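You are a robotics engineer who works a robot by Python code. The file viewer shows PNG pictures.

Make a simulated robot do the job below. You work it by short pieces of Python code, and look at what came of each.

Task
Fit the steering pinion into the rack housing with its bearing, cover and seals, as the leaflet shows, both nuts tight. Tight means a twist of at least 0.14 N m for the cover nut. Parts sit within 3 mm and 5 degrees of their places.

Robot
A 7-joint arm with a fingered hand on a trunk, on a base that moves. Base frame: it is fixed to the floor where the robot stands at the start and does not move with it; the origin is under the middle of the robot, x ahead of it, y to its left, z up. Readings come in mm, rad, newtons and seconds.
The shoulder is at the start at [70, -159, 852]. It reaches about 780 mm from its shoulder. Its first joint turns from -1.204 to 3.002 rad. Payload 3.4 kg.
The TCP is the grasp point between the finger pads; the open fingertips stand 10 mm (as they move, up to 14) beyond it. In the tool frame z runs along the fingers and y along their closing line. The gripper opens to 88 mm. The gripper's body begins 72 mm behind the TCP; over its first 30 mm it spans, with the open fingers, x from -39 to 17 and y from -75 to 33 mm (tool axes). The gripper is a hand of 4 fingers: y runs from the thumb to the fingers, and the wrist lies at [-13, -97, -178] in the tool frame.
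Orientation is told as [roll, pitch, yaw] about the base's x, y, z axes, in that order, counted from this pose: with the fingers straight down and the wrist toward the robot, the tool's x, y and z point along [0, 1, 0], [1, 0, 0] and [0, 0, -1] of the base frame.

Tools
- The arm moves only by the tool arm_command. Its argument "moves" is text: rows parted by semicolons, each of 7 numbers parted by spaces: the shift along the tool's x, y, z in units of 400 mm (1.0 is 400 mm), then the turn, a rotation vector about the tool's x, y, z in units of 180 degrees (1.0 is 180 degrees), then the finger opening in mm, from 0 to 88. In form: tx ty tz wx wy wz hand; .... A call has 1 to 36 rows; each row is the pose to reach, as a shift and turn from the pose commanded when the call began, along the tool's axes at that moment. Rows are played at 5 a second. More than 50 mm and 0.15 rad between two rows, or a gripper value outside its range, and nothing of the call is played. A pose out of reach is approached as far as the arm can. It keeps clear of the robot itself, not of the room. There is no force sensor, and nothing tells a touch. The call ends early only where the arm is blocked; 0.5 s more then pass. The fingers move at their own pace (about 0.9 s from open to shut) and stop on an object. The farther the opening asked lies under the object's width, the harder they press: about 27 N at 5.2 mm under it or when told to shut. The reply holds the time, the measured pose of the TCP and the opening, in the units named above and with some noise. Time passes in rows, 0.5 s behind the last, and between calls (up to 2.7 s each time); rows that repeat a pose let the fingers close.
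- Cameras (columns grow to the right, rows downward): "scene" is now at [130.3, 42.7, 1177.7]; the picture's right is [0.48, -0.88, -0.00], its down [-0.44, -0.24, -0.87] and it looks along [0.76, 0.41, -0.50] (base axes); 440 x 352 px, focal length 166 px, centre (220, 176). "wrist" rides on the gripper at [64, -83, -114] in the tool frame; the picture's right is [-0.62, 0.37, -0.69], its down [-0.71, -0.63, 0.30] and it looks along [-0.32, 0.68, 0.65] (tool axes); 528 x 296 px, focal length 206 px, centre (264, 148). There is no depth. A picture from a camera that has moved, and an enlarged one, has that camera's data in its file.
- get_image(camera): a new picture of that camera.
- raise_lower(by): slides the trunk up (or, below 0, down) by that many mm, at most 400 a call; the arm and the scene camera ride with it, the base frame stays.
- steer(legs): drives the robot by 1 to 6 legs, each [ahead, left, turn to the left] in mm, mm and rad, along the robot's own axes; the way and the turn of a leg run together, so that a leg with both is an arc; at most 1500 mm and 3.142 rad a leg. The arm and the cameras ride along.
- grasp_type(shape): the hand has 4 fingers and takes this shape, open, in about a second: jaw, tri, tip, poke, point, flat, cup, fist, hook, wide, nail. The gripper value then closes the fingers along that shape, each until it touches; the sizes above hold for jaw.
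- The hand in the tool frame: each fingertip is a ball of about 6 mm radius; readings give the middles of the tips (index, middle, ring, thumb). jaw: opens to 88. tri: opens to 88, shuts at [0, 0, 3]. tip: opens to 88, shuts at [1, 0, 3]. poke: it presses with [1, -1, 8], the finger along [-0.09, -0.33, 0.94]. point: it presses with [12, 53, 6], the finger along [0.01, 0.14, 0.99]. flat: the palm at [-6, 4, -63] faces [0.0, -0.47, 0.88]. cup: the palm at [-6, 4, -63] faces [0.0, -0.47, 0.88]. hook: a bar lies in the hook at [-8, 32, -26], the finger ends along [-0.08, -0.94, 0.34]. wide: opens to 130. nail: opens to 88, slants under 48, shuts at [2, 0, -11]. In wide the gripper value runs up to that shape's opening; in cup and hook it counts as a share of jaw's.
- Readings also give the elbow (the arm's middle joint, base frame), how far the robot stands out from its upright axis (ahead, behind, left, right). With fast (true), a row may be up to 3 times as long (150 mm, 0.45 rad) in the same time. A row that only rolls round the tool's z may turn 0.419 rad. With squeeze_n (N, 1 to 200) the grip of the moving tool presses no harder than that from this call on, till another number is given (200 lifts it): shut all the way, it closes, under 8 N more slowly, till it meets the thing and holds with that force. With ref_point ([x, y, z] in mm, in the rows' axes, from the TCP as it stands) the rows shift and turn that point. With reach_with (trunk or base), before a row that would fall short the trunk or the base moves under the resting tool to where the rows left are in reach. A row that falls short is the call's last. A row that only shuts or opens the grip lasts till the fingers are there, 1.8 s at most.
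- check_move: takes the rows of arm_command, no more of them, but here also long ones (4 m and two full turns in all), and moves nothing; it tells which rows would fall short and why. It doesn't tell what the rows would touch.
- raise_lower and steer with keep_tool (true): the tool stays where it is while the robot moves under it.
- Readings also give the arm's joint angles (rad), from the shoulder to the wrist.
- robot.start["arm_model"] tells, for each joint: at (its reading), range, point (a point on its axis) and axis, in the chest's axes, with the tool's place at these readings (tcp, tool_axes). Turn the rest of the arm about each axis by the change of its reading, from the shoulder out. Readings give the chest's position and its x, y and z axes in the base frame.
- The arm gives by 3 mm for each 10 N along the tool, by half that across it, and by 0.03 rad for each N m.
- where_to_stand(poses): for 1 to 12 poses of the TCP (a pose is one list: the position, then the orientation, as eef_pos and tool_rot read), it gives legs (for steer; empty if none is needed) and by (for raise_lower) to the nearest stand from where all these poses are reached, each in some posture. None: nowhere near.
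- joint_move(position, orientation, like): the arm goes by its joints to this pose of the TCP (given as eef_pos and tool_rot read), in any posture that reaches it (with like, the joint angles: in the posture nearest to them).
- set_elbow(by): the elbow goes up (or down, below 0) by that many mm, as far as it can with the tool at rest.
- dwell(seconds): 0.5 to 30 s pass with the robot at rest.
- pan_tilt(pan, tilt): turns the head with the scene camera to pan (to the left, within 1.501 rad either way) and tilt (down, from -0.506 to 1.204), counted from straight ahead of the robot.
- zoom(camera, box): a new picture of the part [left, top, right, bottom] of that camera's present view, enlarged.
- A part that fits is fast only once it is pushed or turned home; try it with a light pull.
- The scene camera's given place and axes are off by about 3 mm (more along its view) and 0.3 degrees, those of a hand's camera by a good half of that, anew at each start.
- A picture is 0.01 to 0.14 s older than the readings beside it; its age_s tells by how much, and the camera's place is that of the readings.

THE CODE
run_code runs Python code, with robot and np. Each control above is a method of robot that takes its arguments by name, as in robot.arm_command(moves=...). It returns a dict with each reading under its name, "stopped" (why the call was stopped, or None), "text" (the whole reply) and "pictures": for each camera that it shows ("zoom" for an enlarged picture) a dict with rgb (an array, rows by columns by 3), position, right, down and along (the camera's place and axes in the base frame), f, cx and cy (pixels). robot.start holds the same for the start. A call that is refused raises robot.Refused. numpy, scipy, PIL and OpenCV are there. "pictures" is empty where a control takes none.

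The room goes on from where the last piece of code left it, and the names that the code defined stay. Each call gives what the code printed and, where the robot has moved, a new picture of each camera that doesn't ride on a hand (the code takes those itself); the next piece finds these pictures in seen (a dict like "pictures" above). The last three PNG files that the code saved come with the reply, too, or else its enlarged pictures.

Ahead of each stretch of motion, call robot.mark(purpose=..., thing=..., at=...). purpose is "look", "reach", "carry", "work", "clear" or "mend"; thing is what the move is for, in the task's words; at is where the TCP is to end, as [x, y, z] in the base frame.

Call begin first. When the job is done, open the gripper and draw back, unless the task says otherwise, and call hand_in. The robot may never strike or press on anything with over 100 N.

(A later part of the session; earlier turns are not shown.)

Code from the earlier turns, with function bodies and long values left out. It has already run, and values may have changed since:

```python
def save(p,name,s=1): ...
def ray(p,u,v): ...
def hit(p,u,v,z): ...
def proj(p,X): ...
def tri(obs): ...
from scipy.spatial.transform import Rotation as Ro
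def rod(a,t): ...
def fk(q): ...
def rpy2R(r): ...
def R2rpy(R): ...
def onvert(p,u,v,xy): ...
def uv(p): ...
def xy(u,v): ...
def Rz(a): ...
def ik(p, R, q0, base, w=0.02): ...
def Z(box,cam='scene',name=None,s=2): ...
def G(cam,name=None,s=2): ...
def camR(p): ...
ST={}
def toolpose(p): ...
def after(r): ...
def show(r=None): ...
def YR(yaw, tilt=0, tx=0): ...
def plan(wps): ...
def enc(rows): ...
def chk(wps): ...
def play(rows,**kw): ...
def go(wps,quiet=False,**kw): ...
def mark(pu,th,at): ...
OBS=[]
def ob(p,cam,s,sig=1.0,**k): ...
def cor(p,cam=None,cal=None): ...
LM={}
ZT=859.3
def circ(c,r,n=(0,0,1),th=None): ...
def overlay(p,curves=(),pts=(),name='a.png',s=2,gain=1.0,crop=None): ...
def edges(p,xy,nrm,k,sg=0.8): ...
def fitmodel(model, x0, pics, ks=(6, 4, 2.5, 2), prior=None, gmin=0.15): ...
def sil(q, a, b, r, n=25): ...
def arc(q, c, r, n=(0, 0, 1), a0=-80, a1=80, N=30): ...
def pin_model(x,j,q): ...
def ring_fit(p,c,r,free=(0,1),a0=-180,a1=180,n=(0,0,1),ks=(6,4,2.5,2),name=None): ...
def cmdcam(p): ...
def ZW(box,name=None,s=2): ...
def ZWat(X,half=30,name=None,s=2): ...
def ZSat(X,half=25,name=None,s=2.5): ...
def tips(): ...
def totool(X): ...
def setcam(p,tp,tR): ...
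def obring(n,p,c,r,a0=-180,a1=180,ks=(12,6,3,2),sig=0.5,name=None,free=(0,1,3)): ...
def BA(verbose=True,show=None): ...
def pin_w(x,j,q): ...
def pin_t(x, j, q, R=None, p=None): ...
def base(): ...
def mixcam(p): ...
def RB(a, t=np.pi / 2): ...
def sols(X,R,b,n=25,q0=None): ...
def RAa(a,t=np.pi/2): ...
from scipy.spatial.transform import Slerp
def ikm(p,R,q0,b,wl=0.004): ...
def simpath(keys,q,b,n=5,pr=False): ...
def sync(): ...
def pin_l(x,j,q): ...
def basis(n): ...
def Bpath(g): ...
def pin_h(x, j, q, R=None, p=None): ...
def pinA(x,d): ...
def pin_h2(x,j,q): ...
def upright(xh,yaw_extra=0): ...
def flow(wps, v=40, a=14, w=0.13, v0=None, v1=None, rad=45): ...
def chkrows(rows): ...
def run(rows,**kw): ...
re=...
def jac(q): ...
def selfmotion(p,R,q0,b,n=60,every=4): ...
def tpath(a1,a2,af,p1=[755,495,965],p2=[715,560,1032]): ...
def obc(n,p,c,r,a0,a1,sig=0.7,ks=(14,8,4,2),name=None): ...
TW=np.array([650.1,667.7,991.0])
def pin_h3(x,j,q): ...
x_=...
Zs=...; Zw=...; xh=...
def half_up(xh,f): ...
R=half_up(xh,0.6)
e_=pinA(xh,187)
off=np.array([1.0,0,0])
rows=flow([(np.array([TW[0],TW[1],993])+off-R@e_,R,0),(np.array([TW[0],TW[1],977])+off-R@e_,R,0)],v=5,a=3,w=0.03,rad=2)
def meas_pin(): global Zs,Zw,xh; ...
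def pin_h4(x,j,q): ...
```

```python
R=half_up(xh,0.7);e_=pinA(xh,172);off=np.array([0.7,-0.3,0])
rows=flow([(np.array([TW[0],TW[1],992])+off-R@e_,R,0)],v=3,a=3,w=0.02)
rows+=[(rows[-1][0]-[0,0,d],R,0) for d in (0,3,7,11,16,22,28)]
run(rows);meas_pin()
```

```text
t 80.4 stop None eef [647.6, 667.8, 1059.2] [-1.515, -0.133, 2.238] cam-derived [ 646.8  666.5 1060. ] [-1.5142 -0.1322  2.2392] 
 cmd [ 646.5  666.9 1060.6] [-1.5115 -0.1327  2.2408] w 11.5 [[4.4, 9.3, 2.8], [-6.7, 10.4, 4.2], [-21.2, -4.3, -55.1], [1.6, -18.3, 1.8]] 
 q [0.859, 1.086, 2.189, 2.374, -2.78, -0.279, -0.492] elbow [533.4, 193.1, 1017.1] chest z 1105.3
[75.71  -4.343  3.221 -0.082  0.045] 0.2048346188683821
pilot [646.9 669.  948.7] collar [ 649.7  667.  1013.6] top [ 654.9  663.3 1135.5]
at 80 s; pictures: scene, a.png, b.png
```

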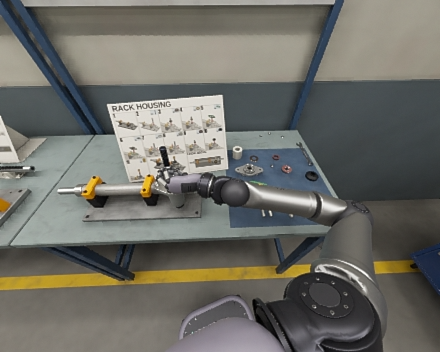

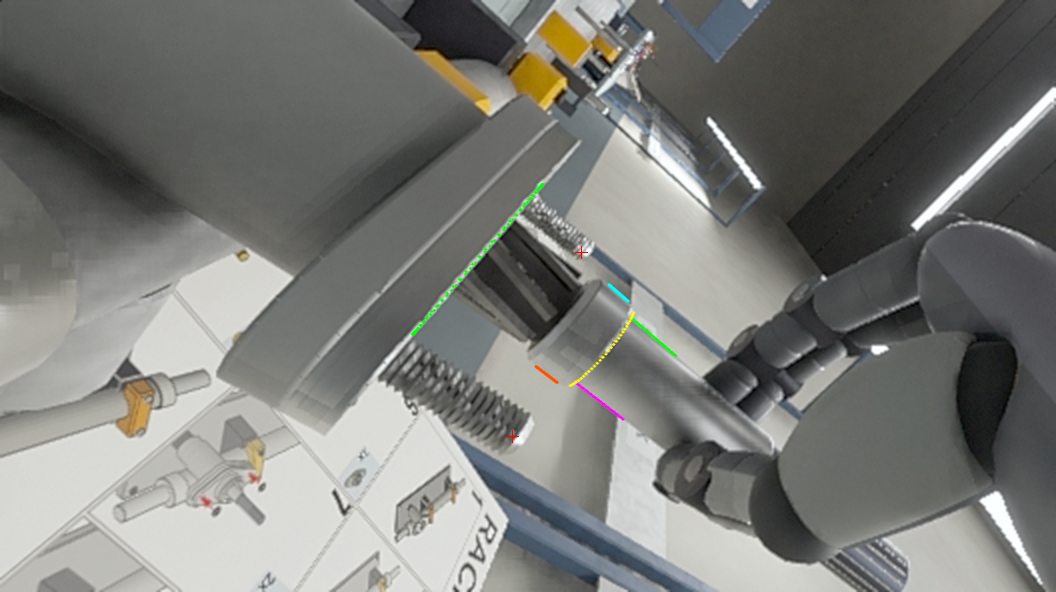

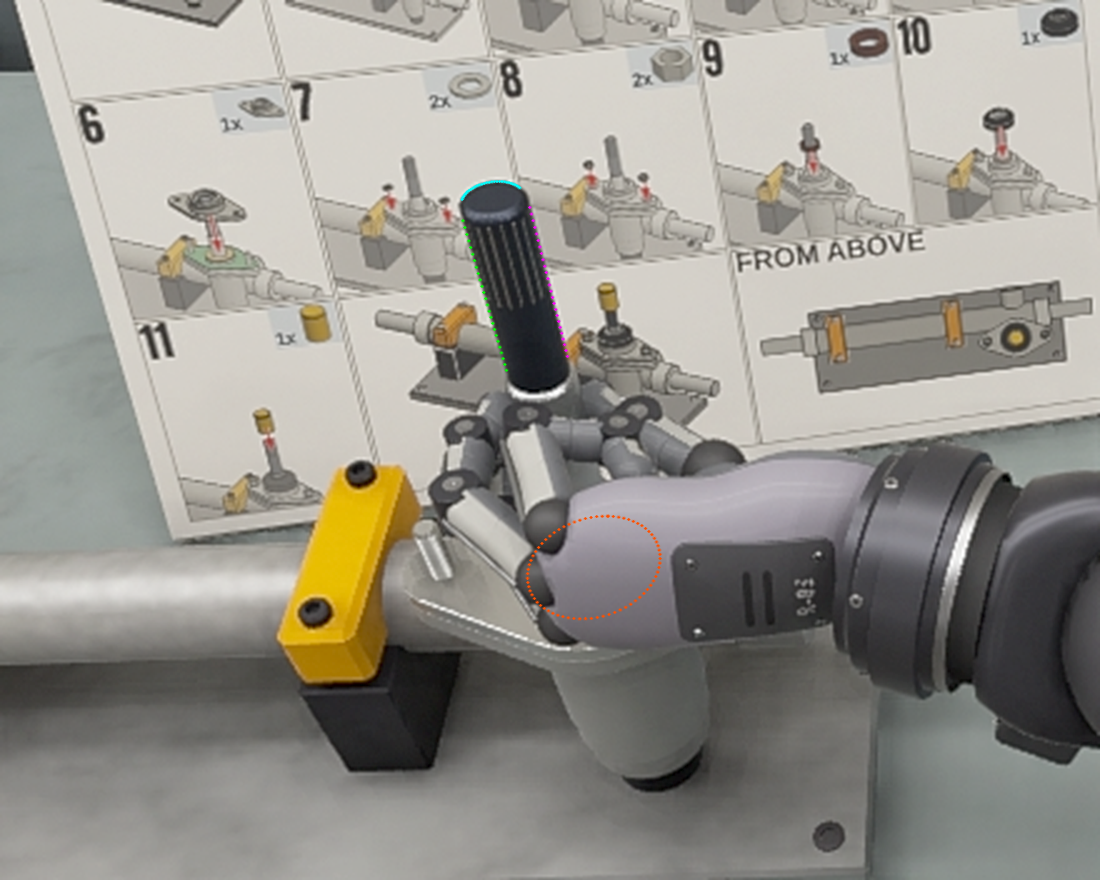

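```python
R=half_up(xh,0.7);e_=pinA(xh,xh[0]);G_=ST['p']+ST['R']@e_
rows=flow([(np.array([TW[0],TW[1]-0.2,G_[2]-5])-R@e_,R,0),(np.array([TW[0],TW[1]-0.2,G_[2]-30])-R@e_,R,0)],v=5,a=2,w=0.02,rad=2)
run(rows)
def pin_h4(x,j,q):
    L=pin_h3(x,j,q)
    if j==1: return L
    R=ST['R'];p=ST['p'];A=lambda d:p+R@pinA(x,d)
    return sil(q,A(92),A(104),9.95)
Zw=ZW([70,40,300,245]);Zs=ZSat(TW+[0,0,60],45)
overlay(Zw,pin_h3(xh,0,cor(Zw))+[circ(TW,21)],[LM['sL'],LM['sR']],name='a.png',gain=1.6);overlay(Zs,pin_h4(xh,1,cor(Zs))+[circ(TW,21)],name='b.png',s=2.5,gain=1.4)
print('top',(ST['p']+ST['R']@pinA(xh,0)).round(1))
```

```text
t 82.7 stop None eef [645.3, 668.3, 1030.7] [-1.525, -0.096, 2.241] cam-derived [ 644.8  669.5 1030.6] [-1.5238 -0.0967  2.2406] 
 cmd [ 644.9  668.9 1030.4] [-1.5217 -0.0973  2.242 ] w 10.3 [[7.9, 8.7, 2.2], [-5.0, 10.0, 4.3], [-21.2, -4.3, -55.1], [1.9, -17.5, 1.8]] 
 q [0.7, 1.044, 2.257, 2.361, -2.773, -0.267, -0.646] elbow [524.2, 191.8, 989.8] chest z 1104.8
top [ 651.1  666.8 1105.6]
at 83 s; pictures: scene, a.png, b.png
```

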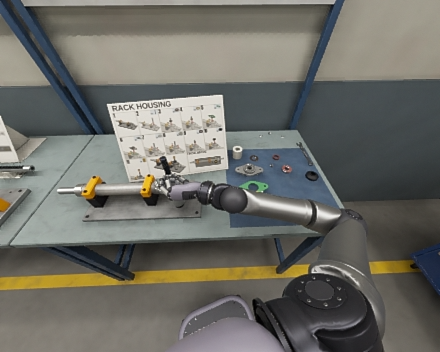

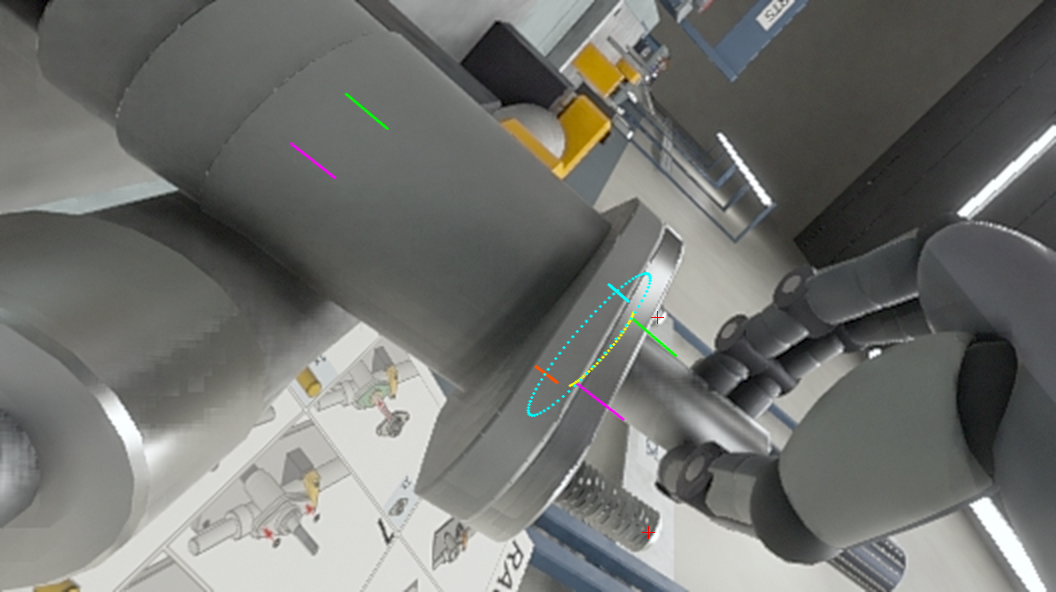

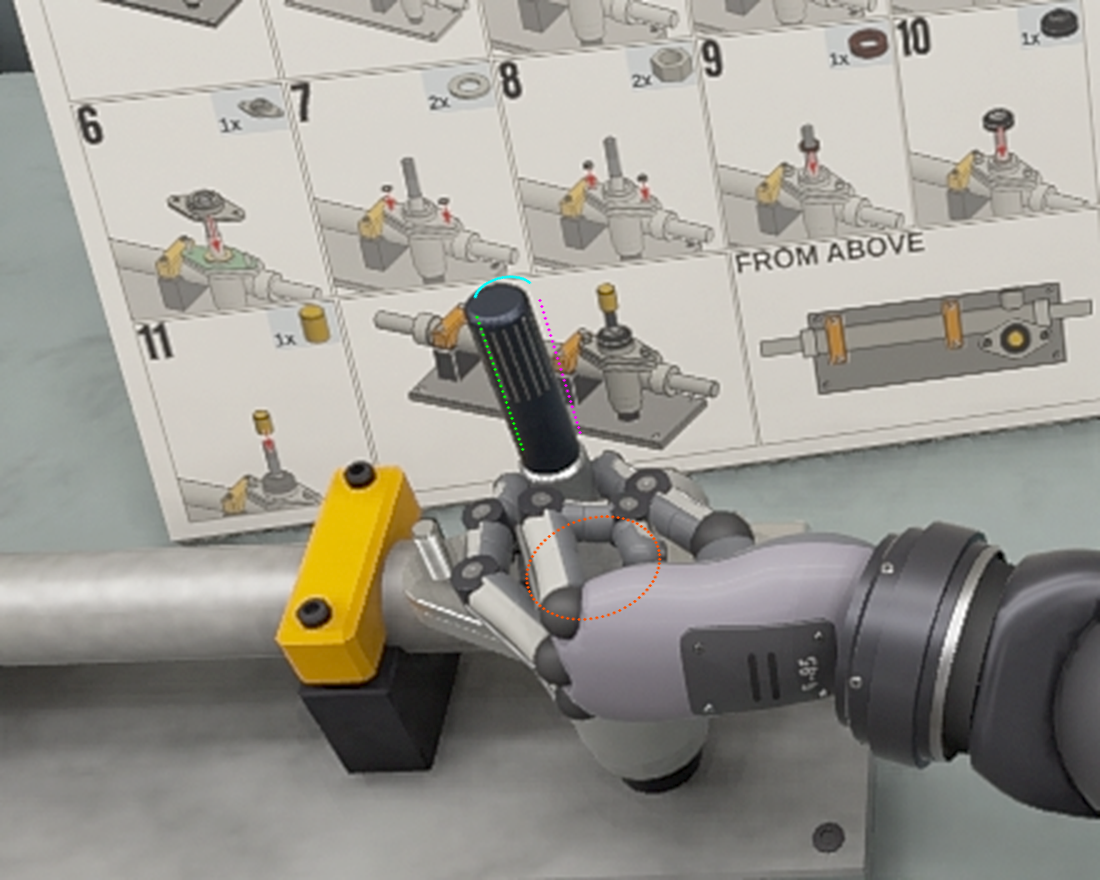

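```python
mark('clear','steering pinion',ST['p'])
go([(None,None,42)])
Zw=ZW([150,110,310,250],'a.png');Zs=ZSat(TW+[0,0,70],28)
def shaft_s(x,j,q):
    A=lambda d:np.array([x[0]+x[3]*d,x[1]+x[4]*d,x[2]-d]);n=np.array([-x[3],-x[4],1])
    if j==0: return sil(q,A(3),A(55),8.45)+[arc(q,A(-1.5),7.7,n,110,250),arc(q,A(61),8.45,n)]
    return sil(q,A(75),A(95),9.95)
overlay(Zs,shaft_s([650.1,667.7,1098,0,0],0,cor(Zs)),name='b.png',s=2.5,gain=1.4);
```

```text
t 84.1 stop None eef [645.5, 668.9, 1029.2] [-1.525, -0.098, 2.241] cam-derived [ 644.5  669.5 1031.2] [-1.5238 -0.0976  2.2404] 
 cmd [ 644.9  668.9 1030.4] [-1.5217 -0.0973  2.242 ] w 41.7 [[8.1, 26.8, 2.1], [-7.3, 27.0, 3.1], [-21.9, -6.4, -46.4], [0.7, -28.1, 3.1]] 
 q [0.702, 1.042, 2.255, 2.361, -2.773, -0.269, -0.644] elbow [524.2, 191.8, 989.8] chest z 1104.8
at 84 s; pictures: scene, a.png, b.png
```

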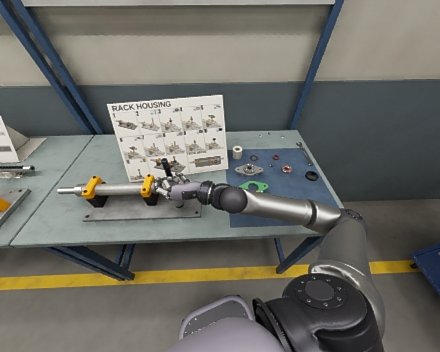

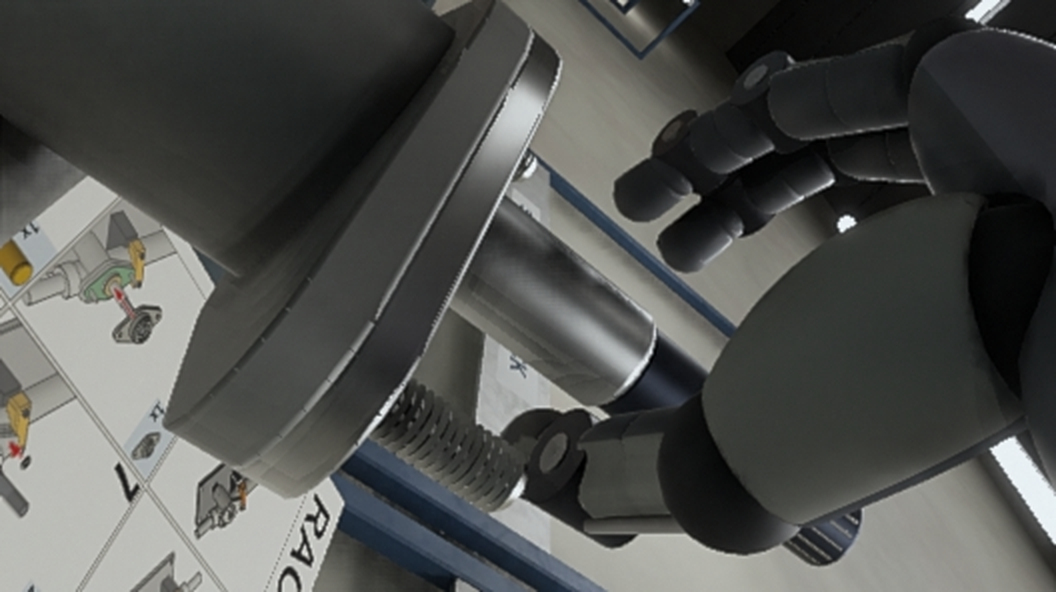

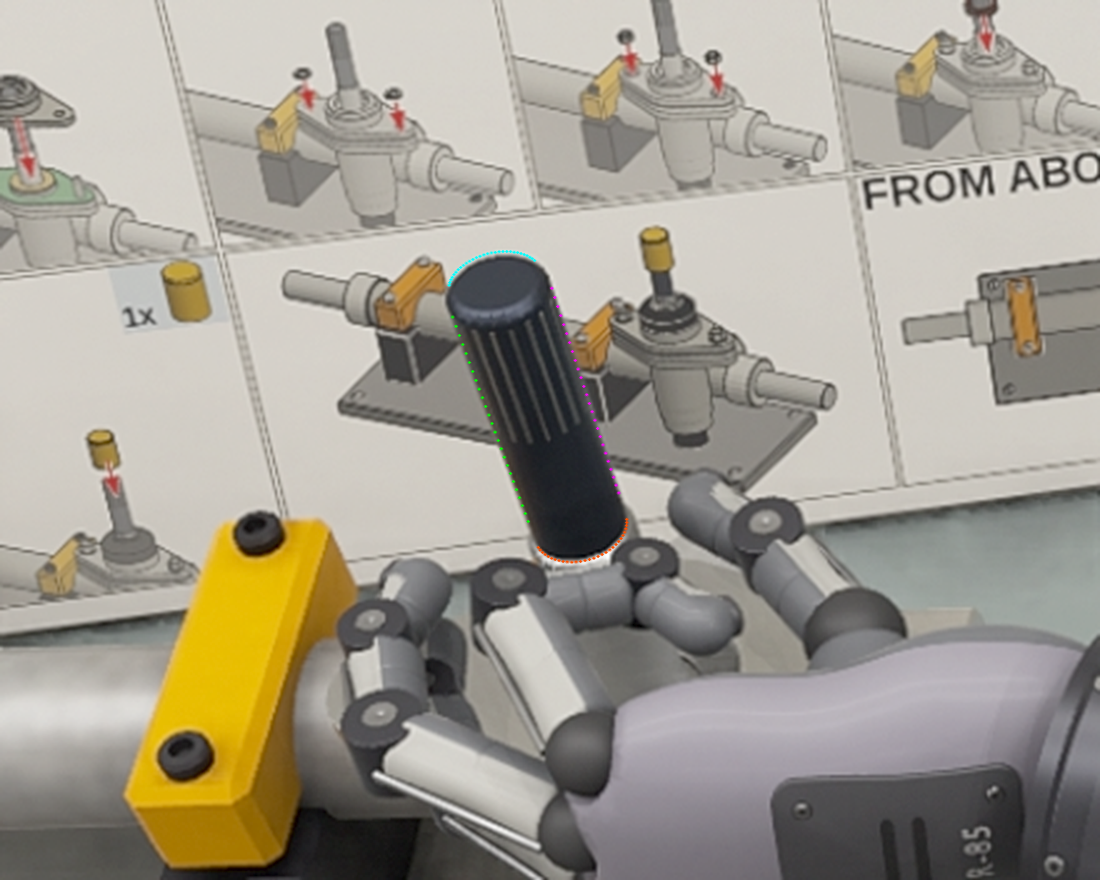

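```python
for nm,(u,v,x0) in dict(rMCP=(580,752,-32),rPIP=(508,580,-29),rDIP=(648,557,-28),rtip=(712,628,-22),mPIP=(380,714,-14),mDIP=(373,621,-14),thIP=(765,522,-7),thMCP=(855,632,-5),thtip=(700,505,0.5),mtip=(418,590,-7)).items():
    o,d=ray(cor(Zs),u/2.5,v/2.5);n=ST['R'][:,0];s=((ST['p']+x0*n-o)@n)/(d@n);print(nm,totool(o+s*d).round(1))
x_,e=fitmodel(lambda x,j,q:shaft_s([*x,0,0],j,q),[650.1,667.7,1098],[Zs,Zw],ks=(6,3,2));print(x_,e)
TILT=0.66;PIN=np.array([0.3,0,2.5])
bc=np.array([LM['bearing'][0],LM['bearing'][1],ZT+8]);print(LM['bearing'],LM['w1'],LM['shim'])
ZT=860.6
Rb=YR(-0.2,TILT);p=ST['p'];R=ST['R']
wp=[(p-R[:,2]*45+[0,0,12],None,45),([660,500,1090],RB(0.35,0.9),55),([760,330,1010],YR(0.5,0.2),65),(bc+[0,0,55]-Rb@PIN,Rb,70)]
rows=flow(wp,v=42);chkrows(rows)
q=np.array(ST['r']['joint angles'])
for p_,R_,o in rows[::2]:
    q,e1,e2,P=ikm(p_,R_,q,base());print(q.round(2),round(e1,1),P[3].round())
```

```text
rMCP [-32.   26.8 -72.2]
rPIP [-29.   19.3 -26. ]
rDIP [-28.  -3. -33.]
rtip [-22.   -6.3 -49.1]
mPIP [-14.   46.  -28.5]
mDIP [-14.   38.6  -6.5]
thIP [ -7.  -32.4 -14.6]
thMCP [ -5.  -32.9 -47.9]
thtip [  0.5 -27.4   4.5]
mtip [-7.  27.5  4.1]
[ 651.43324464  668.47262534 1096.00060216] 0.2531757417128455
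[846.81594129 230.25331981 873.35043596] [1105.83265456  307.892268    861.30638704] [922.81470227 364.28678746 861.83019777]
29 would fall short: row 3, 4, 5, 6, 7, 8, 9, 10, 11, 12, 13, 14, 15 (row 3: joint 4 at its end (1 is at the shoulder); short by 27.0 mm and 0.105 rad; another posture of the arm reaches the last pose; with reach_with the robot looks for a place from which the rows are in reach)
[ 0.59  1.04  2.38  2.41 -2.65 -0.29 -0.78] 0.0 [512. 189. 985.]
[ 1.17  1.39  1.88  2.51 -2.86 -0.18 -0.21] 3.7 [ 499.  143. 1083.]
[ 1.79  1.54  1.52  2.51 -1.75 -0.39 -0.93] 2.6 [ 466.  120. 1112.]
[ 1.91  1.6   1.62  2.44 -1.45 -0.73 -0.97] 0.0 [ 451.  112. 1114.]
[ 1.93  1.62  1.63  2.37 -1.41 -0.85 -0.84] 0.0 [ 444.  109. 1112.]
[ 1.93  1.66  1.61  2.32 -1.44 -0.88 -0.64] 0.0 [ 437.  106. 1108.]
[ 1.92  1.67  1.59  2.26 -1.46 -0.93 -0.46] 0.0 [ 432.  104. 1106.]
[ 1.91  1.68  1.57  2.18 -1.46 -0.98 -0.3 ] 0.0 [ 431.  104. 1105.]
[ 1.9   1.67  1.56  2.09 -1.46 -1.03 -0.14] 0.0 [ 433.  104. 1105.]
[ 1.89  1.66  1.54  1.97 -1.44 -1.09 -0.  ] 0.0 [ 438.  106. 1106.]
[ 1.88  1.63  1.52  1.84 -1.41 -1.15  0.12] 0.0 [ 444.  109. 1108.]
[ 1.84  1.67  1.46  1.74 -1.38 -1.02  0.2 ] 0.0 [ 436.  105. 1103.]
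[ 1.8   1.69  1.38  1.64 -1.32 -0.85  0.28] 0.0 [ 431.  103. 1099.]
[ 1.76  1.67  1.3   1.52 -1.22 -0.68  0.35] 0.0 [ 434.  105. 1098.]
[ 1.74  1.65  1.26  1.45 -1.15 -0.61  0.37] 0.0 [ 438.  106. 1097.]
at 84 s; pictures: scene
```

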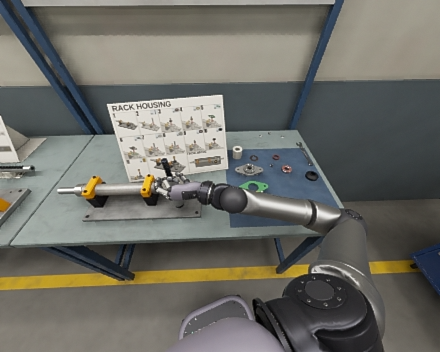

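```python
def tst(rows):
    k=max(1,int(np.ceil(len(rows)/36)));t=robot.check_move(moves=enc(rows[::-1][::k][::-1]))['text']
    return re.sub(r'(row \d+)(, \d+)+',r'\1..',t.split('\nfingertips')[0])[:140]
C={}
for nm,w1,w2,w3 in [('a',([640,640,1050],RB(1.0,1.45)),([700,560,1080],RB(0.8,0.9)),([780,380,1020],YR(0.8,0.1))),
                    ('b',([638,640,1050],RB(0.9,1.3)),([720,560,1070],RB(0.55,0.7)),([790,380,1010],YR(0.7,0.2))),
                    ('c',([640,645,1060],RB(0.75,1.25)),([720,570,1090],RB(0.4,0.6)),([790,380,1020],YR(0.6,0.25)))]:
    rows=flow([(*w1,50),(*w2,55),(*w3,65),(bc+[0,0,55]-Rb@PIN,Rb,70)],v=42);C[nm]=rows;print(nm,len(rows),tst(rows))
```

```text
a 32 every row is in reach
b 31 every row is in reach
c 30 every row is in reach
at 84 s; pictures: scene
```

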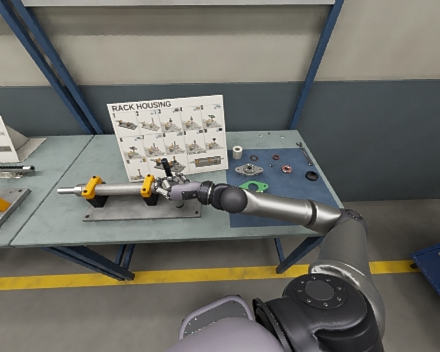

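```python
def hand_sph(o,shape='tip'):
    y=o/2+5.5;S=[]
    def seg(n,a,b,r,k=3):
        for f in np.linspace(0,1,k): S.append((n,*(np.array(a)*(1-f)+np.array(b)*f),r))
    tz=2.5 if shape!='nail' else 2.5
    xs=[0.3] if shape in('tip','nail') else [7.5,-7.3]
    for x in xs:
        dip=(x,y+max(2,9-o*0.06),-9);pip=(x+1,min(y+14,y*0.55+25),-27)
        S.append(('itip',x,y,tz,6));seg('idip',dip,pip,7.5);seg('iprox',pip,(x*0.8+8,25,-68),8,4)
    ip=(0,-y-max(0,9-o*.1),-14.5);mcp=(-3,-y*0.4-22,-46)
    S.append(('ttip',0.3,-y,tz,6));seg('tip_',ip,mcp,8,4);seg('thenar',mcp,(-3,-40,-72),13)
    if shape in('tip','nail'): seg('mid',(-7,24,-27),(-7,3,-29),7.5);seg('mid',(-7,3,-29),(-7,-3,-42),6.5);seg('midp',(-7,24,-27),(-8,27,-70),8)
    seg('ring',(-22,19,-26),(-21,-3,-33),7.5);seg('ringp',(-22,19,-26),(-25,27,-72),8)
    for x in(-23,1):
        for yy in(15,-15,-45): S.append(('palm',x,yy,-85,16))
    seg('wrist',(-13,-58,-125),(-13,-97,-178),42);seg('cam',(66,-88,-119),(66,-88,-119),22,1);seg('camarm',(60,-88,-122),(20,-75,-135),9)
    return [s[0] for s in S],np.array([s[1:] for s in S],float)
def d_vc(X,c,r,z0,z1):
    dr=np.hypot(X[:,0]-c[0],X[:,1]-c[1])-r;dz_=np.maximum(X[:,2]-z1,z0-X[:,2]);return np.hypot(np.maximum(dr,0),np.maximum(dz_,0))+np.minimum(np.maximum(dr,dz_),0)
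def d_seg(X,a,b,r):
    a=np.array(a,float);b=np.array(b,float);t=np.clip((X-a)@(b-a)/((b-a)@(b-a)),0,1);return np.linalg.norm(X-a-t[:,None]*(b-a),axis=1)-r
def d_leaf(X):
    a=np.array([849,486,861.]);e1=np.array([-88,416,0.]);e2=np.array([145,31.5,265.]);Y=X-a
    s=np.clip(Y@e1/(e1@e1),0,1);t=np.clip(Y@e2/(e2@e2),0,1);return np.linalg.norm(Y-s[:,None]*e1-t[:,None]*e2,axis=1)
SL=np.array([647.0,715.7]);SR=np.array([653.3,619.8]);OBST={}
OBST['table']=lambda X:np.where(X[:,0]>535,X[:,2]-ZT,1e3)
OBST['shaft']=lambda X:np.minimum(d_vc(X,TW,8.5,980,1099),d_vc(X,TW,10,980,1036))
OBST['studs']=lambda X:np.minimum(d_vc(X,SL,4,980,1012),d_vc(X,SR,4,980,1012))
FZ=[991.0]
OBST['flange']=lambda X:np.min([d_vc(X,TW[:2]+(s-TW[:2])*f,32.5-20*f,975,FZ[0]) for s in(SL,SR) for f in(0,.33,.66,1)],axis=0)
OBST['rack']=lambda X:np.minimum(d_seg(X,(695,552,932),(690,610,932),12.5),d_seg(X,(690,612,932),(668,960,932),23))
OBST['clamp']=lambda X:d_seg(X,(650,765,962),(710,769,962),18)
OBST['leaflet']=d_leaf
OBST['holder']=lambda X:d_vc(X,LM['holder'],22,860,905)
OBST['boot']=lambda X:d_vc(X,LM['boot'],27,860,880)
OBST['cover']=lambda X:np.minimum(d_vc(X,LM['boss'],24,860,892),d_seg(X,(834,444,868),(835,349,868),12))
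def clear(rows,shape='tip',skip=(),n=4):
    out={}
    for i,(p,R,o) in enumerate(rows):
        nm,S=hand_sph(o,shape);X=p+S[:,:3]@R.T
        for k,f in OBST.items():
            if k in skip: continue
            d=f(X)-S[:,3];j=d.argmin()
            if k not in out or d[j]<out[k][0]: out[k]=(round(float(d[j]),1),nm[j],i)
    return sorted([(v[0],k,v[1],v[2]) for k,v in out.items()])[:n]
for k in C: print(k,clear(C[k],'tri'))
for th in (0.55,0.66,0.8):
    for yaw in (0.3,0.45,0.6,0.75):
        R=YR(yaw,th);print(th,yaw,clear([(np.array([*TW[:2],z])-R@PIN,R,40) for z in (1100,1060,1030,1010,998)],skip=('flange',),n=2),clear([(np.array([*TW[:2],1003])-R@PIN,R,26)],skip=('flange',),n=2))
    R=YR(-.2,th);print('pick',clear([(bc-R@PIN,R,52)]))
```

```text
a [(9.5, 'shaft', 'ttip', 0), (12.8, 'studs', 'tip_', 0), (30.8, 'flange', 'itip', 0), (51.0, 'table', 'itip', 31)]
b [(9.5, 'shaft', 'ttip', 0), (13.1, 'studs', 'tip_', 0), (30.7, 'flange', 'itip', 0), (51.0, 'table', 'itip', 30)]
c [(1.1, 'shaft', 'itip', 4), (15.0, 'studs', 'tip_', 0), (32.5, 'flange', 'itip', 0), (51.0, 'table', 'itip', 29)]
0.55 0.3 [(2.7, 'studs', 'ring', 4), (5.4, 'shaft', 'mid', 4)] [(2.5, 'shaft', 'itip', 0), (6.0, 'studs', 'ring', 0)]
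0.55 0.45 [(5.4, 'shaft', 'mid', 4), (6.4, 'studs', 'ring', 4)] [(2.5, 'shaft', 'itip', 0), (8.9, 'studs', 'ring', 0)]
0.55 0.6 [(5.4, 'shaft', 'mid', 4), (11.1, 'studs', 'ring', 4)] [(2.5, 'shaft', 'ttip', 0), (13.1, 'studs', 'ring', 0)]
0.55 0.75 [(5.4, 'shaft', 'mid', 4), (11.8, 'studs', 'tip_', 4)] [(2.5, 'shaft', 'ttip', 0), (14.7, 'studs', 'tip_', 0)]
pick [(0.7, 'table', 'itip', 0), (34.2, 'boot', 'ring', 0), (96.1, 'cover', 'ttip', 0), (201.3, 'holder', 'itip', 0)]
0.66 0.3 [(0.0, 'studs', 'ring', 4), (7.8, 'shaft', 'mid', 4)] [(2.1, 'studs', 'ring', 0), (2.5, 'shaft', 'itip', 0)]
0.66 0.45 [(4.6, 'studs', 'ring', 4), (7.8, 'shaft', 'mid', 4)] [(2.5, 'shaft', 'itip', 0), (6.0, 'studs', 'ring', 0)]
0.66 0.6 [(7.8, 'shaft', 'mid', 4), (10.1, 'studs', 'ring', 4)] [(2.5, 'shaft', 'itip', 0), (11.1, 'studs', 'ring', 0)]
0.66 0.75 [(7.8, 'shaft', 'mid', 4), (8.7, 'studs', 'tip_', 4)] [(2.5, 'shaft', 'itip', 0), (11.7, 'studs', 'tip_', 0)]
pick [(0.7, 'table', 'itip', 0), (26.4, 'boot', 'palm', 0), (96.1, 'cover', 'ttip', 0), (201.3, 'holder', 'itip', 0)]
0.8 0.3 [(-1.2, 'studs', 'ring', 4), (9.5, 'shaft', 'ttip', 4)] [(-1.2, 'studs', 'ring', 0), (2.5, 'shaft', 'itip', 0)]
0.8 0.45 [(4.0, 'studs', 'ring', 4), (9.5, 'shaft', 'ttip', 4)] [(2.5, 'shaft', 'itip', 0), (4.0, 'studs', 'ring', 0)]
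0.8 0.6 [(5.1, 'studs', 'thenar', 4), (9.5, 'shaft', 'itip', 4)] [(2.5, 'shaft', 'ttip', 0), (9.6, 'studs', 'thenar', 0)]
0.8 0.75 [(3.7, 'studs', 'tip_', 4), (9.5, 'shaft', 'ttip', 4)] [(2.5, 'shaft', 'ttip', 0), (8.0, 'studs', 'tip_', 0)]
pick [(0.7, 'table', 'itip', 0), (15.5, 'boot', 'palm', 0), (96.1, 'cover', 'ttip', 0), (201.3, 'holder', 'itip', 0)]
at 84 s; pictures: none, as the robot has not moved
```

```python
TILT=0.6;Rb=YR(-0.2,TILT);bc[2]=ZT+8.5
rows=flow([([638,640,1050],RB(0.9,1.3),50),([720,560,1070],RB(0.55,0.7),55),([790,380,1010],YR(0.7,0.2),65),(bc+[0,0,45]-Rb@PIN,Rb,70)],v=42)
mark('reach','bearing',bc)
if chkrows(rows):
    run(rows)
    r=robot.grasp_type(shape='tip');after(r);ST['o']=r['gripper_width'];show(r)
    Zw=mixcam(ZWat(LM['bearing'],45));Zs=ZSat(LM['bearing']+[0,0,20],22)
    overlay(Zw,[circ(LM['bearing'],21)],tips(),name='a.png',gain=1.4);overlay(Zs,[circ(LM['bearing'],21)],tips(),name='b.png',s=2.5,gain=1.4)
    Zt=ZSat(TW+[0,0,45],28,'c.png')
```

```text
31 every row is in reach
t 91.9 stop None eef [846.5, 227.9, 914.9] [0.599, -0.001, -0.202] cam-derived [846.1 228.8 915.5] [ 0.5977 -0.0005 -0.1999] 
 cmd [846.5 228.6 916. ] [ 0.6  0.  -0.2] w 70.5 [[7.7, 41.8, 3.6], [-7.0, 39.2, 3.0], [-20.6, -5.5, -47.1], [0.7, -42.1, 3.0]] 
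 q [1.445, 1.648, 1.525, 1.484, -1.243, -0.583, 0.44] elbow [439.4, 107.3, 1103.2] chest z 1106.4
t 92.8 stop None eef [847.3, 229.2, 914.5] [0.599, -0.003, -0.202] cam-derived [846.6 228.7 915.5] [ 0.5973 -0.0021 -0.2005] 
 cmd [846.5 228.6 916. ] [ 0.6  0.  -0.2] w 80.7 [[0.6, 47.9, 2.1], [-7.3, -3.6, -37.4], [-20.6, -5.5, -47.1], [-0.1, -49.7, 0.8]] 
 q [1.445, 1.644, 1.525, 1.48, -1.243, -0.583, 0.44] elbow [441.6, 108.5, 1104.3] chest z 1106.4
at 95 s; pictures: scene, a.png, b.png, c.png
```

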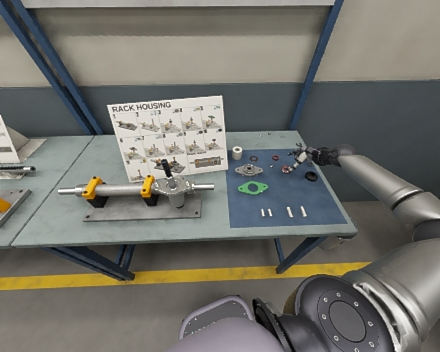

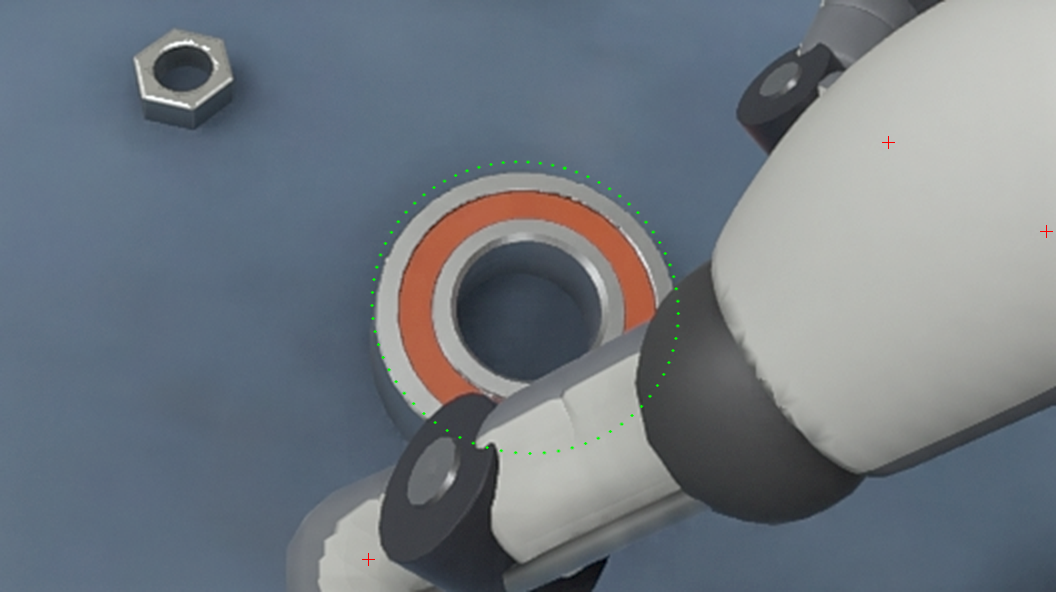

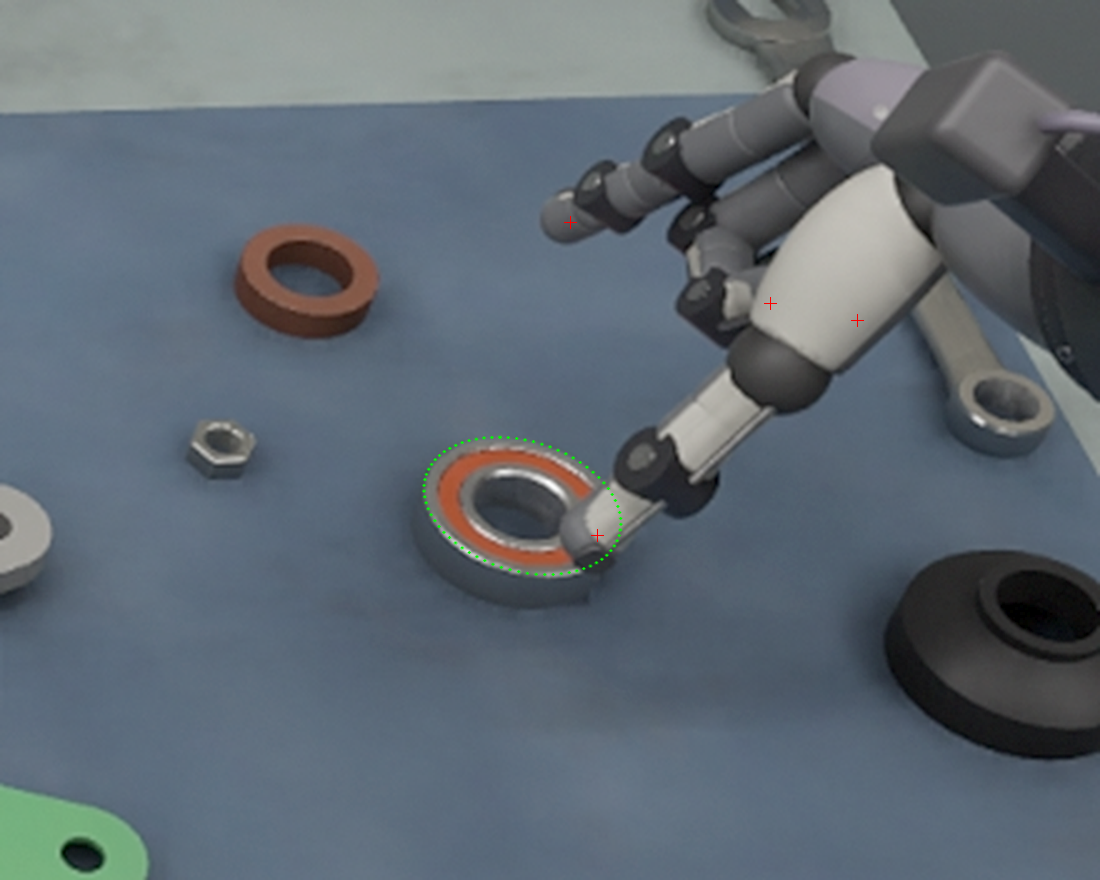

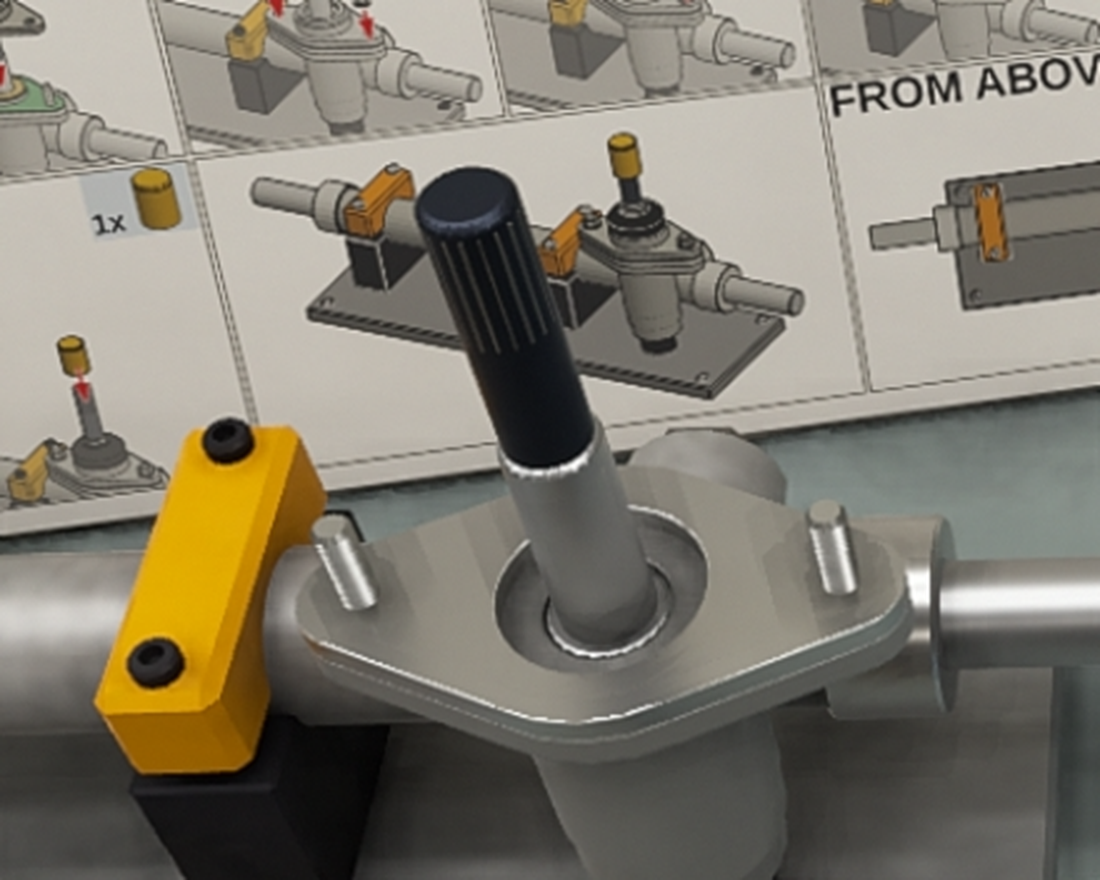

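```python
def ring2(p,c,rs,a0=-180,a1=180,free=(0,1),n=(0,0,1),ks=(10,6,3,2),name=None,prior=None):
    c=np.array(c,float)
    def m(x,j,q):
        y=c.copy();y[list(free)]=x;return [arc(q,y+np.array(n)*dz_,r,n,a0,a1,60) for r,dz_ in rs]
    ps=p if isinstance(p,list) else [p]
    x,e=fitmodel(m,c[list(free)],ps,ks,prior=prior);y=c.copy();y[list(free)]=x
    if name: overlay(ps[0],m(x,0,cor(ps[0])),tips(),name=name,gain=1.4)
    return y,e
c0=hit(cor(Zw),528/2,310/2,873)
print(ring_fit(Zw,c0,17.7,(0,1,3),70,290,ks=(4,2)),ring_fit(Zw,c0,13.3,(0,1,3),70,290,ks=(4,2)),ring_fit(Zw,c0,20.6,(0,1,3),100,260,ks=(4,2)))
print(ring_fit(Zs,c0,17.7,(0,1,3),ks=(4,2)),ring_fit(Zs,c0,13.3,(0,1,3),ks=(4,2)))
obring('nut1',Zw,hit(cor(Zw),184/2,68/2,867.6),4.2,ks=(5,3,2));y=obring('bearing',Zw,c0,17.7,70,290,ks=(4,2))
obring('bearing',Zs,c0,17.7,ks=(4,2));ob(Zs,'s',2.5,0.7,nut1=(223,439),seal=(309,267))
BA(False,show=['bearing','nut1','seal','shim','bore','w1'])
y,e=ring2(cmdcam(Zw),LM['bearing'],[(17.7,0),(13.3,0)],70,290,name='a.png');print(y,e)
bc=np.array([y[0],y[1],LM['bearing'][2]-3.7])
g=bc-Rb@PIN
go([(g+[0,0,14],Rb,58,14),(g,Rb,54,6)])
Zw=ZW([170,120,310,240]);Zs=ZSat(bc,18)
y,e=ring2(Zw,LM['bearing'],[(17.7,0),(13.3,0)],70,290,name='a.png');print(y,e,totool(y-[0,0,3.7]))
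overlay(Zs,[circ(LM['bearing'],21)],tips(),name='b.png',s=2.5,gain=1.4);
```

```text
(array([845.9 , 229.93, 873.  ,  17.66]), 0.15) (array([845.76, 229.7 , 873.  ,  13.09]), 0.13) (array([845.78, 229.7 , 873.  ,  20.54]), 0.12)
(array([845.32, 230.51, 873.  ,  18.71]), 0.33) (array([845.68, 230.89, 873.  ,  12.86]), 0.21)
nut1 [869.73 289.13 867.6    4.18] 0.03
bearing [845.9  229.93 873.    17.66] 0.15
bearing [845.32 230.51 873.    18.71] 0.33
cal [-1.6652  1.0152  0.6328  0.0007  0.0001  0.0027 -0.9154 -0.4461 -2.2572  0.0002  0.0021  0.0006] 
sd [1.1588 1.0891 1.3618 0.0017 0.0015 0.0016 0.8447 0.6128 0.8331 0.0016 0.0019 0.0016]
rms 0.54 [('holder', 'w', array([ 3.3, -0.4])), ('bearing', 's', array([-0.1, -2.4]))]
bearing [847.4 230.7 871.2] [0.9 0.9 1.2]
bore [650.1 668.5 989.3] [0.6 0.8 0.9]
nut1 [871.8 290.9 865.8] [0.9 0.9 1. ]
seal [927.9 261.5 868.4] [0.9 1.  1.1]
shim [922.9 365.  860.6] [0.8 0.9 1. ]
w1 [1106.4  308.5  859.7] [1.6 1.2 1.6]
[847.21717137 230.39939788 871.18729587] 0.31960909516812097
t 98.3 stop None eef [847.4, 228.1, 868.6] [0.599, -0.001, -0.202] cam-derived [847.  228.7 871.2] [ 0.5985 -0.0025 -0.201 ] 
 cmd [846.9 228.8 869.4] [ 0.6  0.  -0.2] w 54.8 [[0.0, 32.5, 3.8], [-6.6, -3.3, -40.3], [-20.6, -5.5, -47.1], [0.8, -33.8, 2.9]] 
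 q [1.398, 1.604, 1.424, 1.435, -1.11, -0.45, 0.316] elbow [451.3, 113.8, 1098.0] chest z 1106.4
[846.86394108 230.74240015 871.18729587] 0.26178849001160953 [ 0.51953023 -0.41433324  2.65018871]
at 98 s; pictures: scene, a.png, b.png
```

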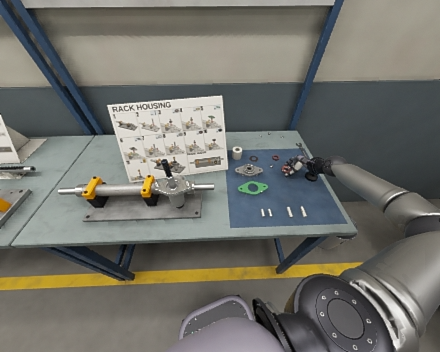

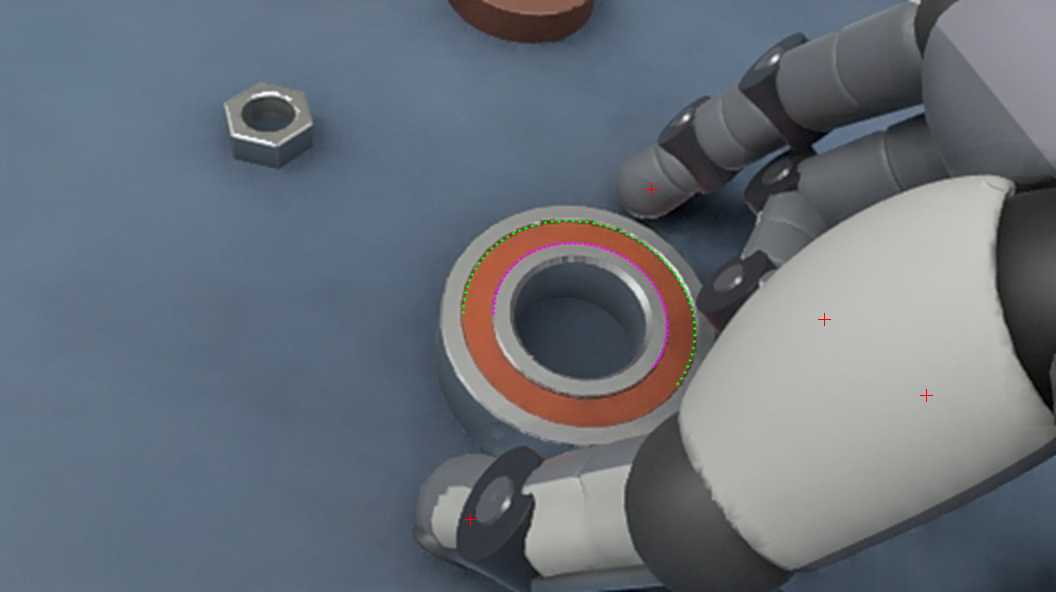

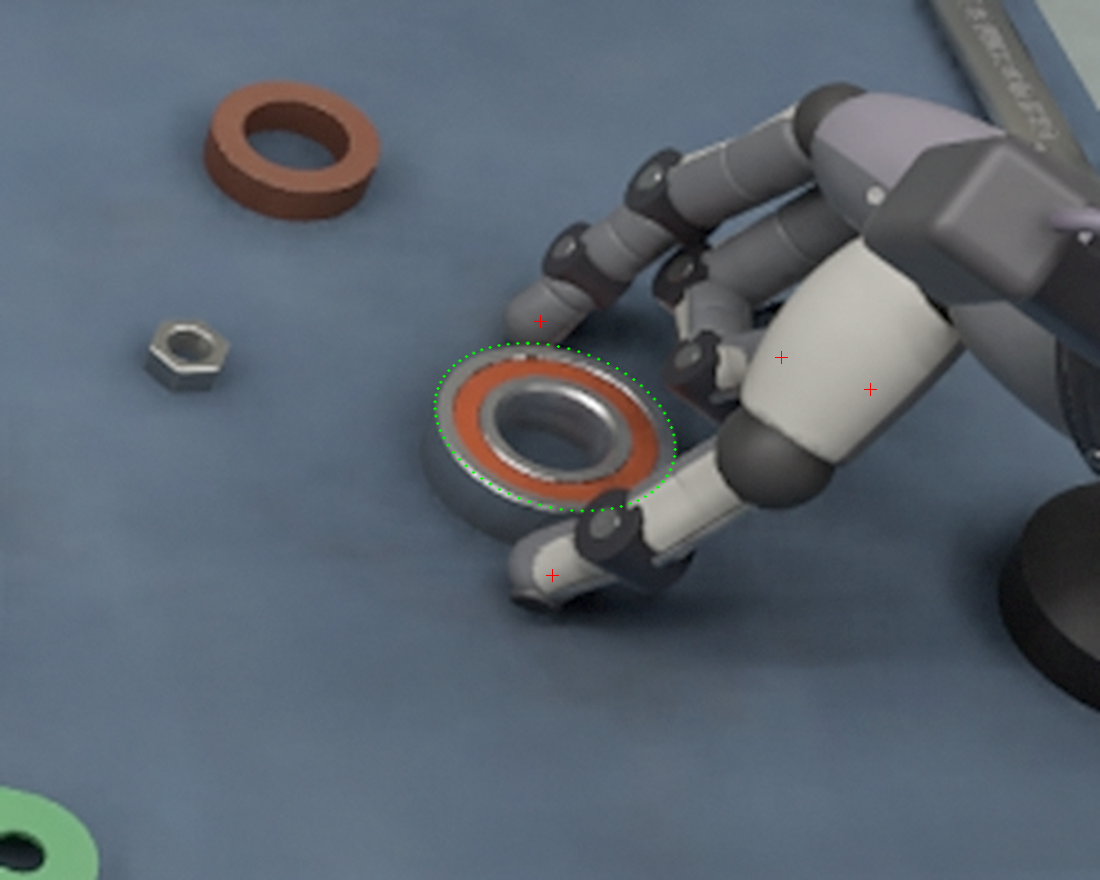

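```python
OBS[:]=[o for o in OBS if not (o[0]=='bearing' and o[2]=='s' and o[5]==0.5)]
go([(None,None,0)],squeeze_n=12)
mark('carry','bearing',[650,668,998])
go([(ST['p']+[0,0,22],None,0,6)])
Zw=ZW([170,120,310,240]);Zs=ZSat(ST['p'],18,'b.png')
def ring_pose(ps,c,rs,n0=(0,0,1),a0=-180,a1=180,ks=(10,6,3,2),prior=(5,5,5,.2,.2),name=None):
    def m(x,j,q):
        n=np.array([x[3],x[4],1]);n/=np.linalg.norm(n);return [arc(q,x[:3]+n*r[1],r[0],n,*(r[2:4] if len(r)>2 else (a0,a1)),60) for r in rs]
    x,e=fitmodel(m,[*c,n0[0]/n0[2],n0[1]/n0[2]],ps,ks,prior=prior)
    if name: overlay(ps[0],m(x,0,cor(ps[0])),tips(),name=name,gain=1.4)
    n=np.array([x[3],x[4],1]);return x[:3],n/np.linalg.norm(n),e
c,n,e=ring_pose([Zw],ST['p']+ST['R']@PIN+[0,0,3.7],[(17.7,0),(13.1,0),(20.6,0,90,270)],name='a.png');print(c,n,e,totool(c),c-ST['p']-ST['R']@PIN)
```

```text
t 99.1 stop None eef [847.0, 228.0, 868.8] [0.599, -0.001, -0.2] cam-derived [846.6 228.6 871.4] [ 0.5981 -0.0028 -0.2006] 
 cmd [846.9 228.8 869.4] [ 0.6  0.  -0.2] w 43.9 [[0.7, 27.5, 4.0], [-6.6, -3.3, -40.3], [-20.6, -5.5, -47.1], [1.2, -28.3, 2.5]] 
 q [1.398, 1.604, 1.424, 1.436, -1.112, -0.45, 0.316] elbow [449.3, 115.1, 1098.1] chest z 1106.4
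t 100.5 stop None eef [847.1, 229.2, 890.7] [0.597, -0.003, -0.202] cam-derived [846.8 228.6 893.2] [ 0.5967 -0.0034 -0.2016] 
 cmd [846.9 228.8 891.4] [ 0.6  0.  -0.2] w 35.7 [[-0.8, 22.8, 2.7], [-7.2, -3.1, -47.5], [-21.0, -6.2, -52.9], [0.3, -24.5, 2.2]] 
 q [1.433, 1.627, 1.463, 1.464, -1.192, -0.513, 0.391] elbow [447.6, 110.5, 1099.6] chest z 1106.4
[845.6658306  229.87714851 894.56143078] [-0.0002574  -0.03045306  0.99953616] 0.25305574976534456 [ 2.48826141 -1.41666231 -2.15089535] [-1.55134077 -0.52224936  5.07413491]
at 100 s; pictures: scene, b.png, a.png
```

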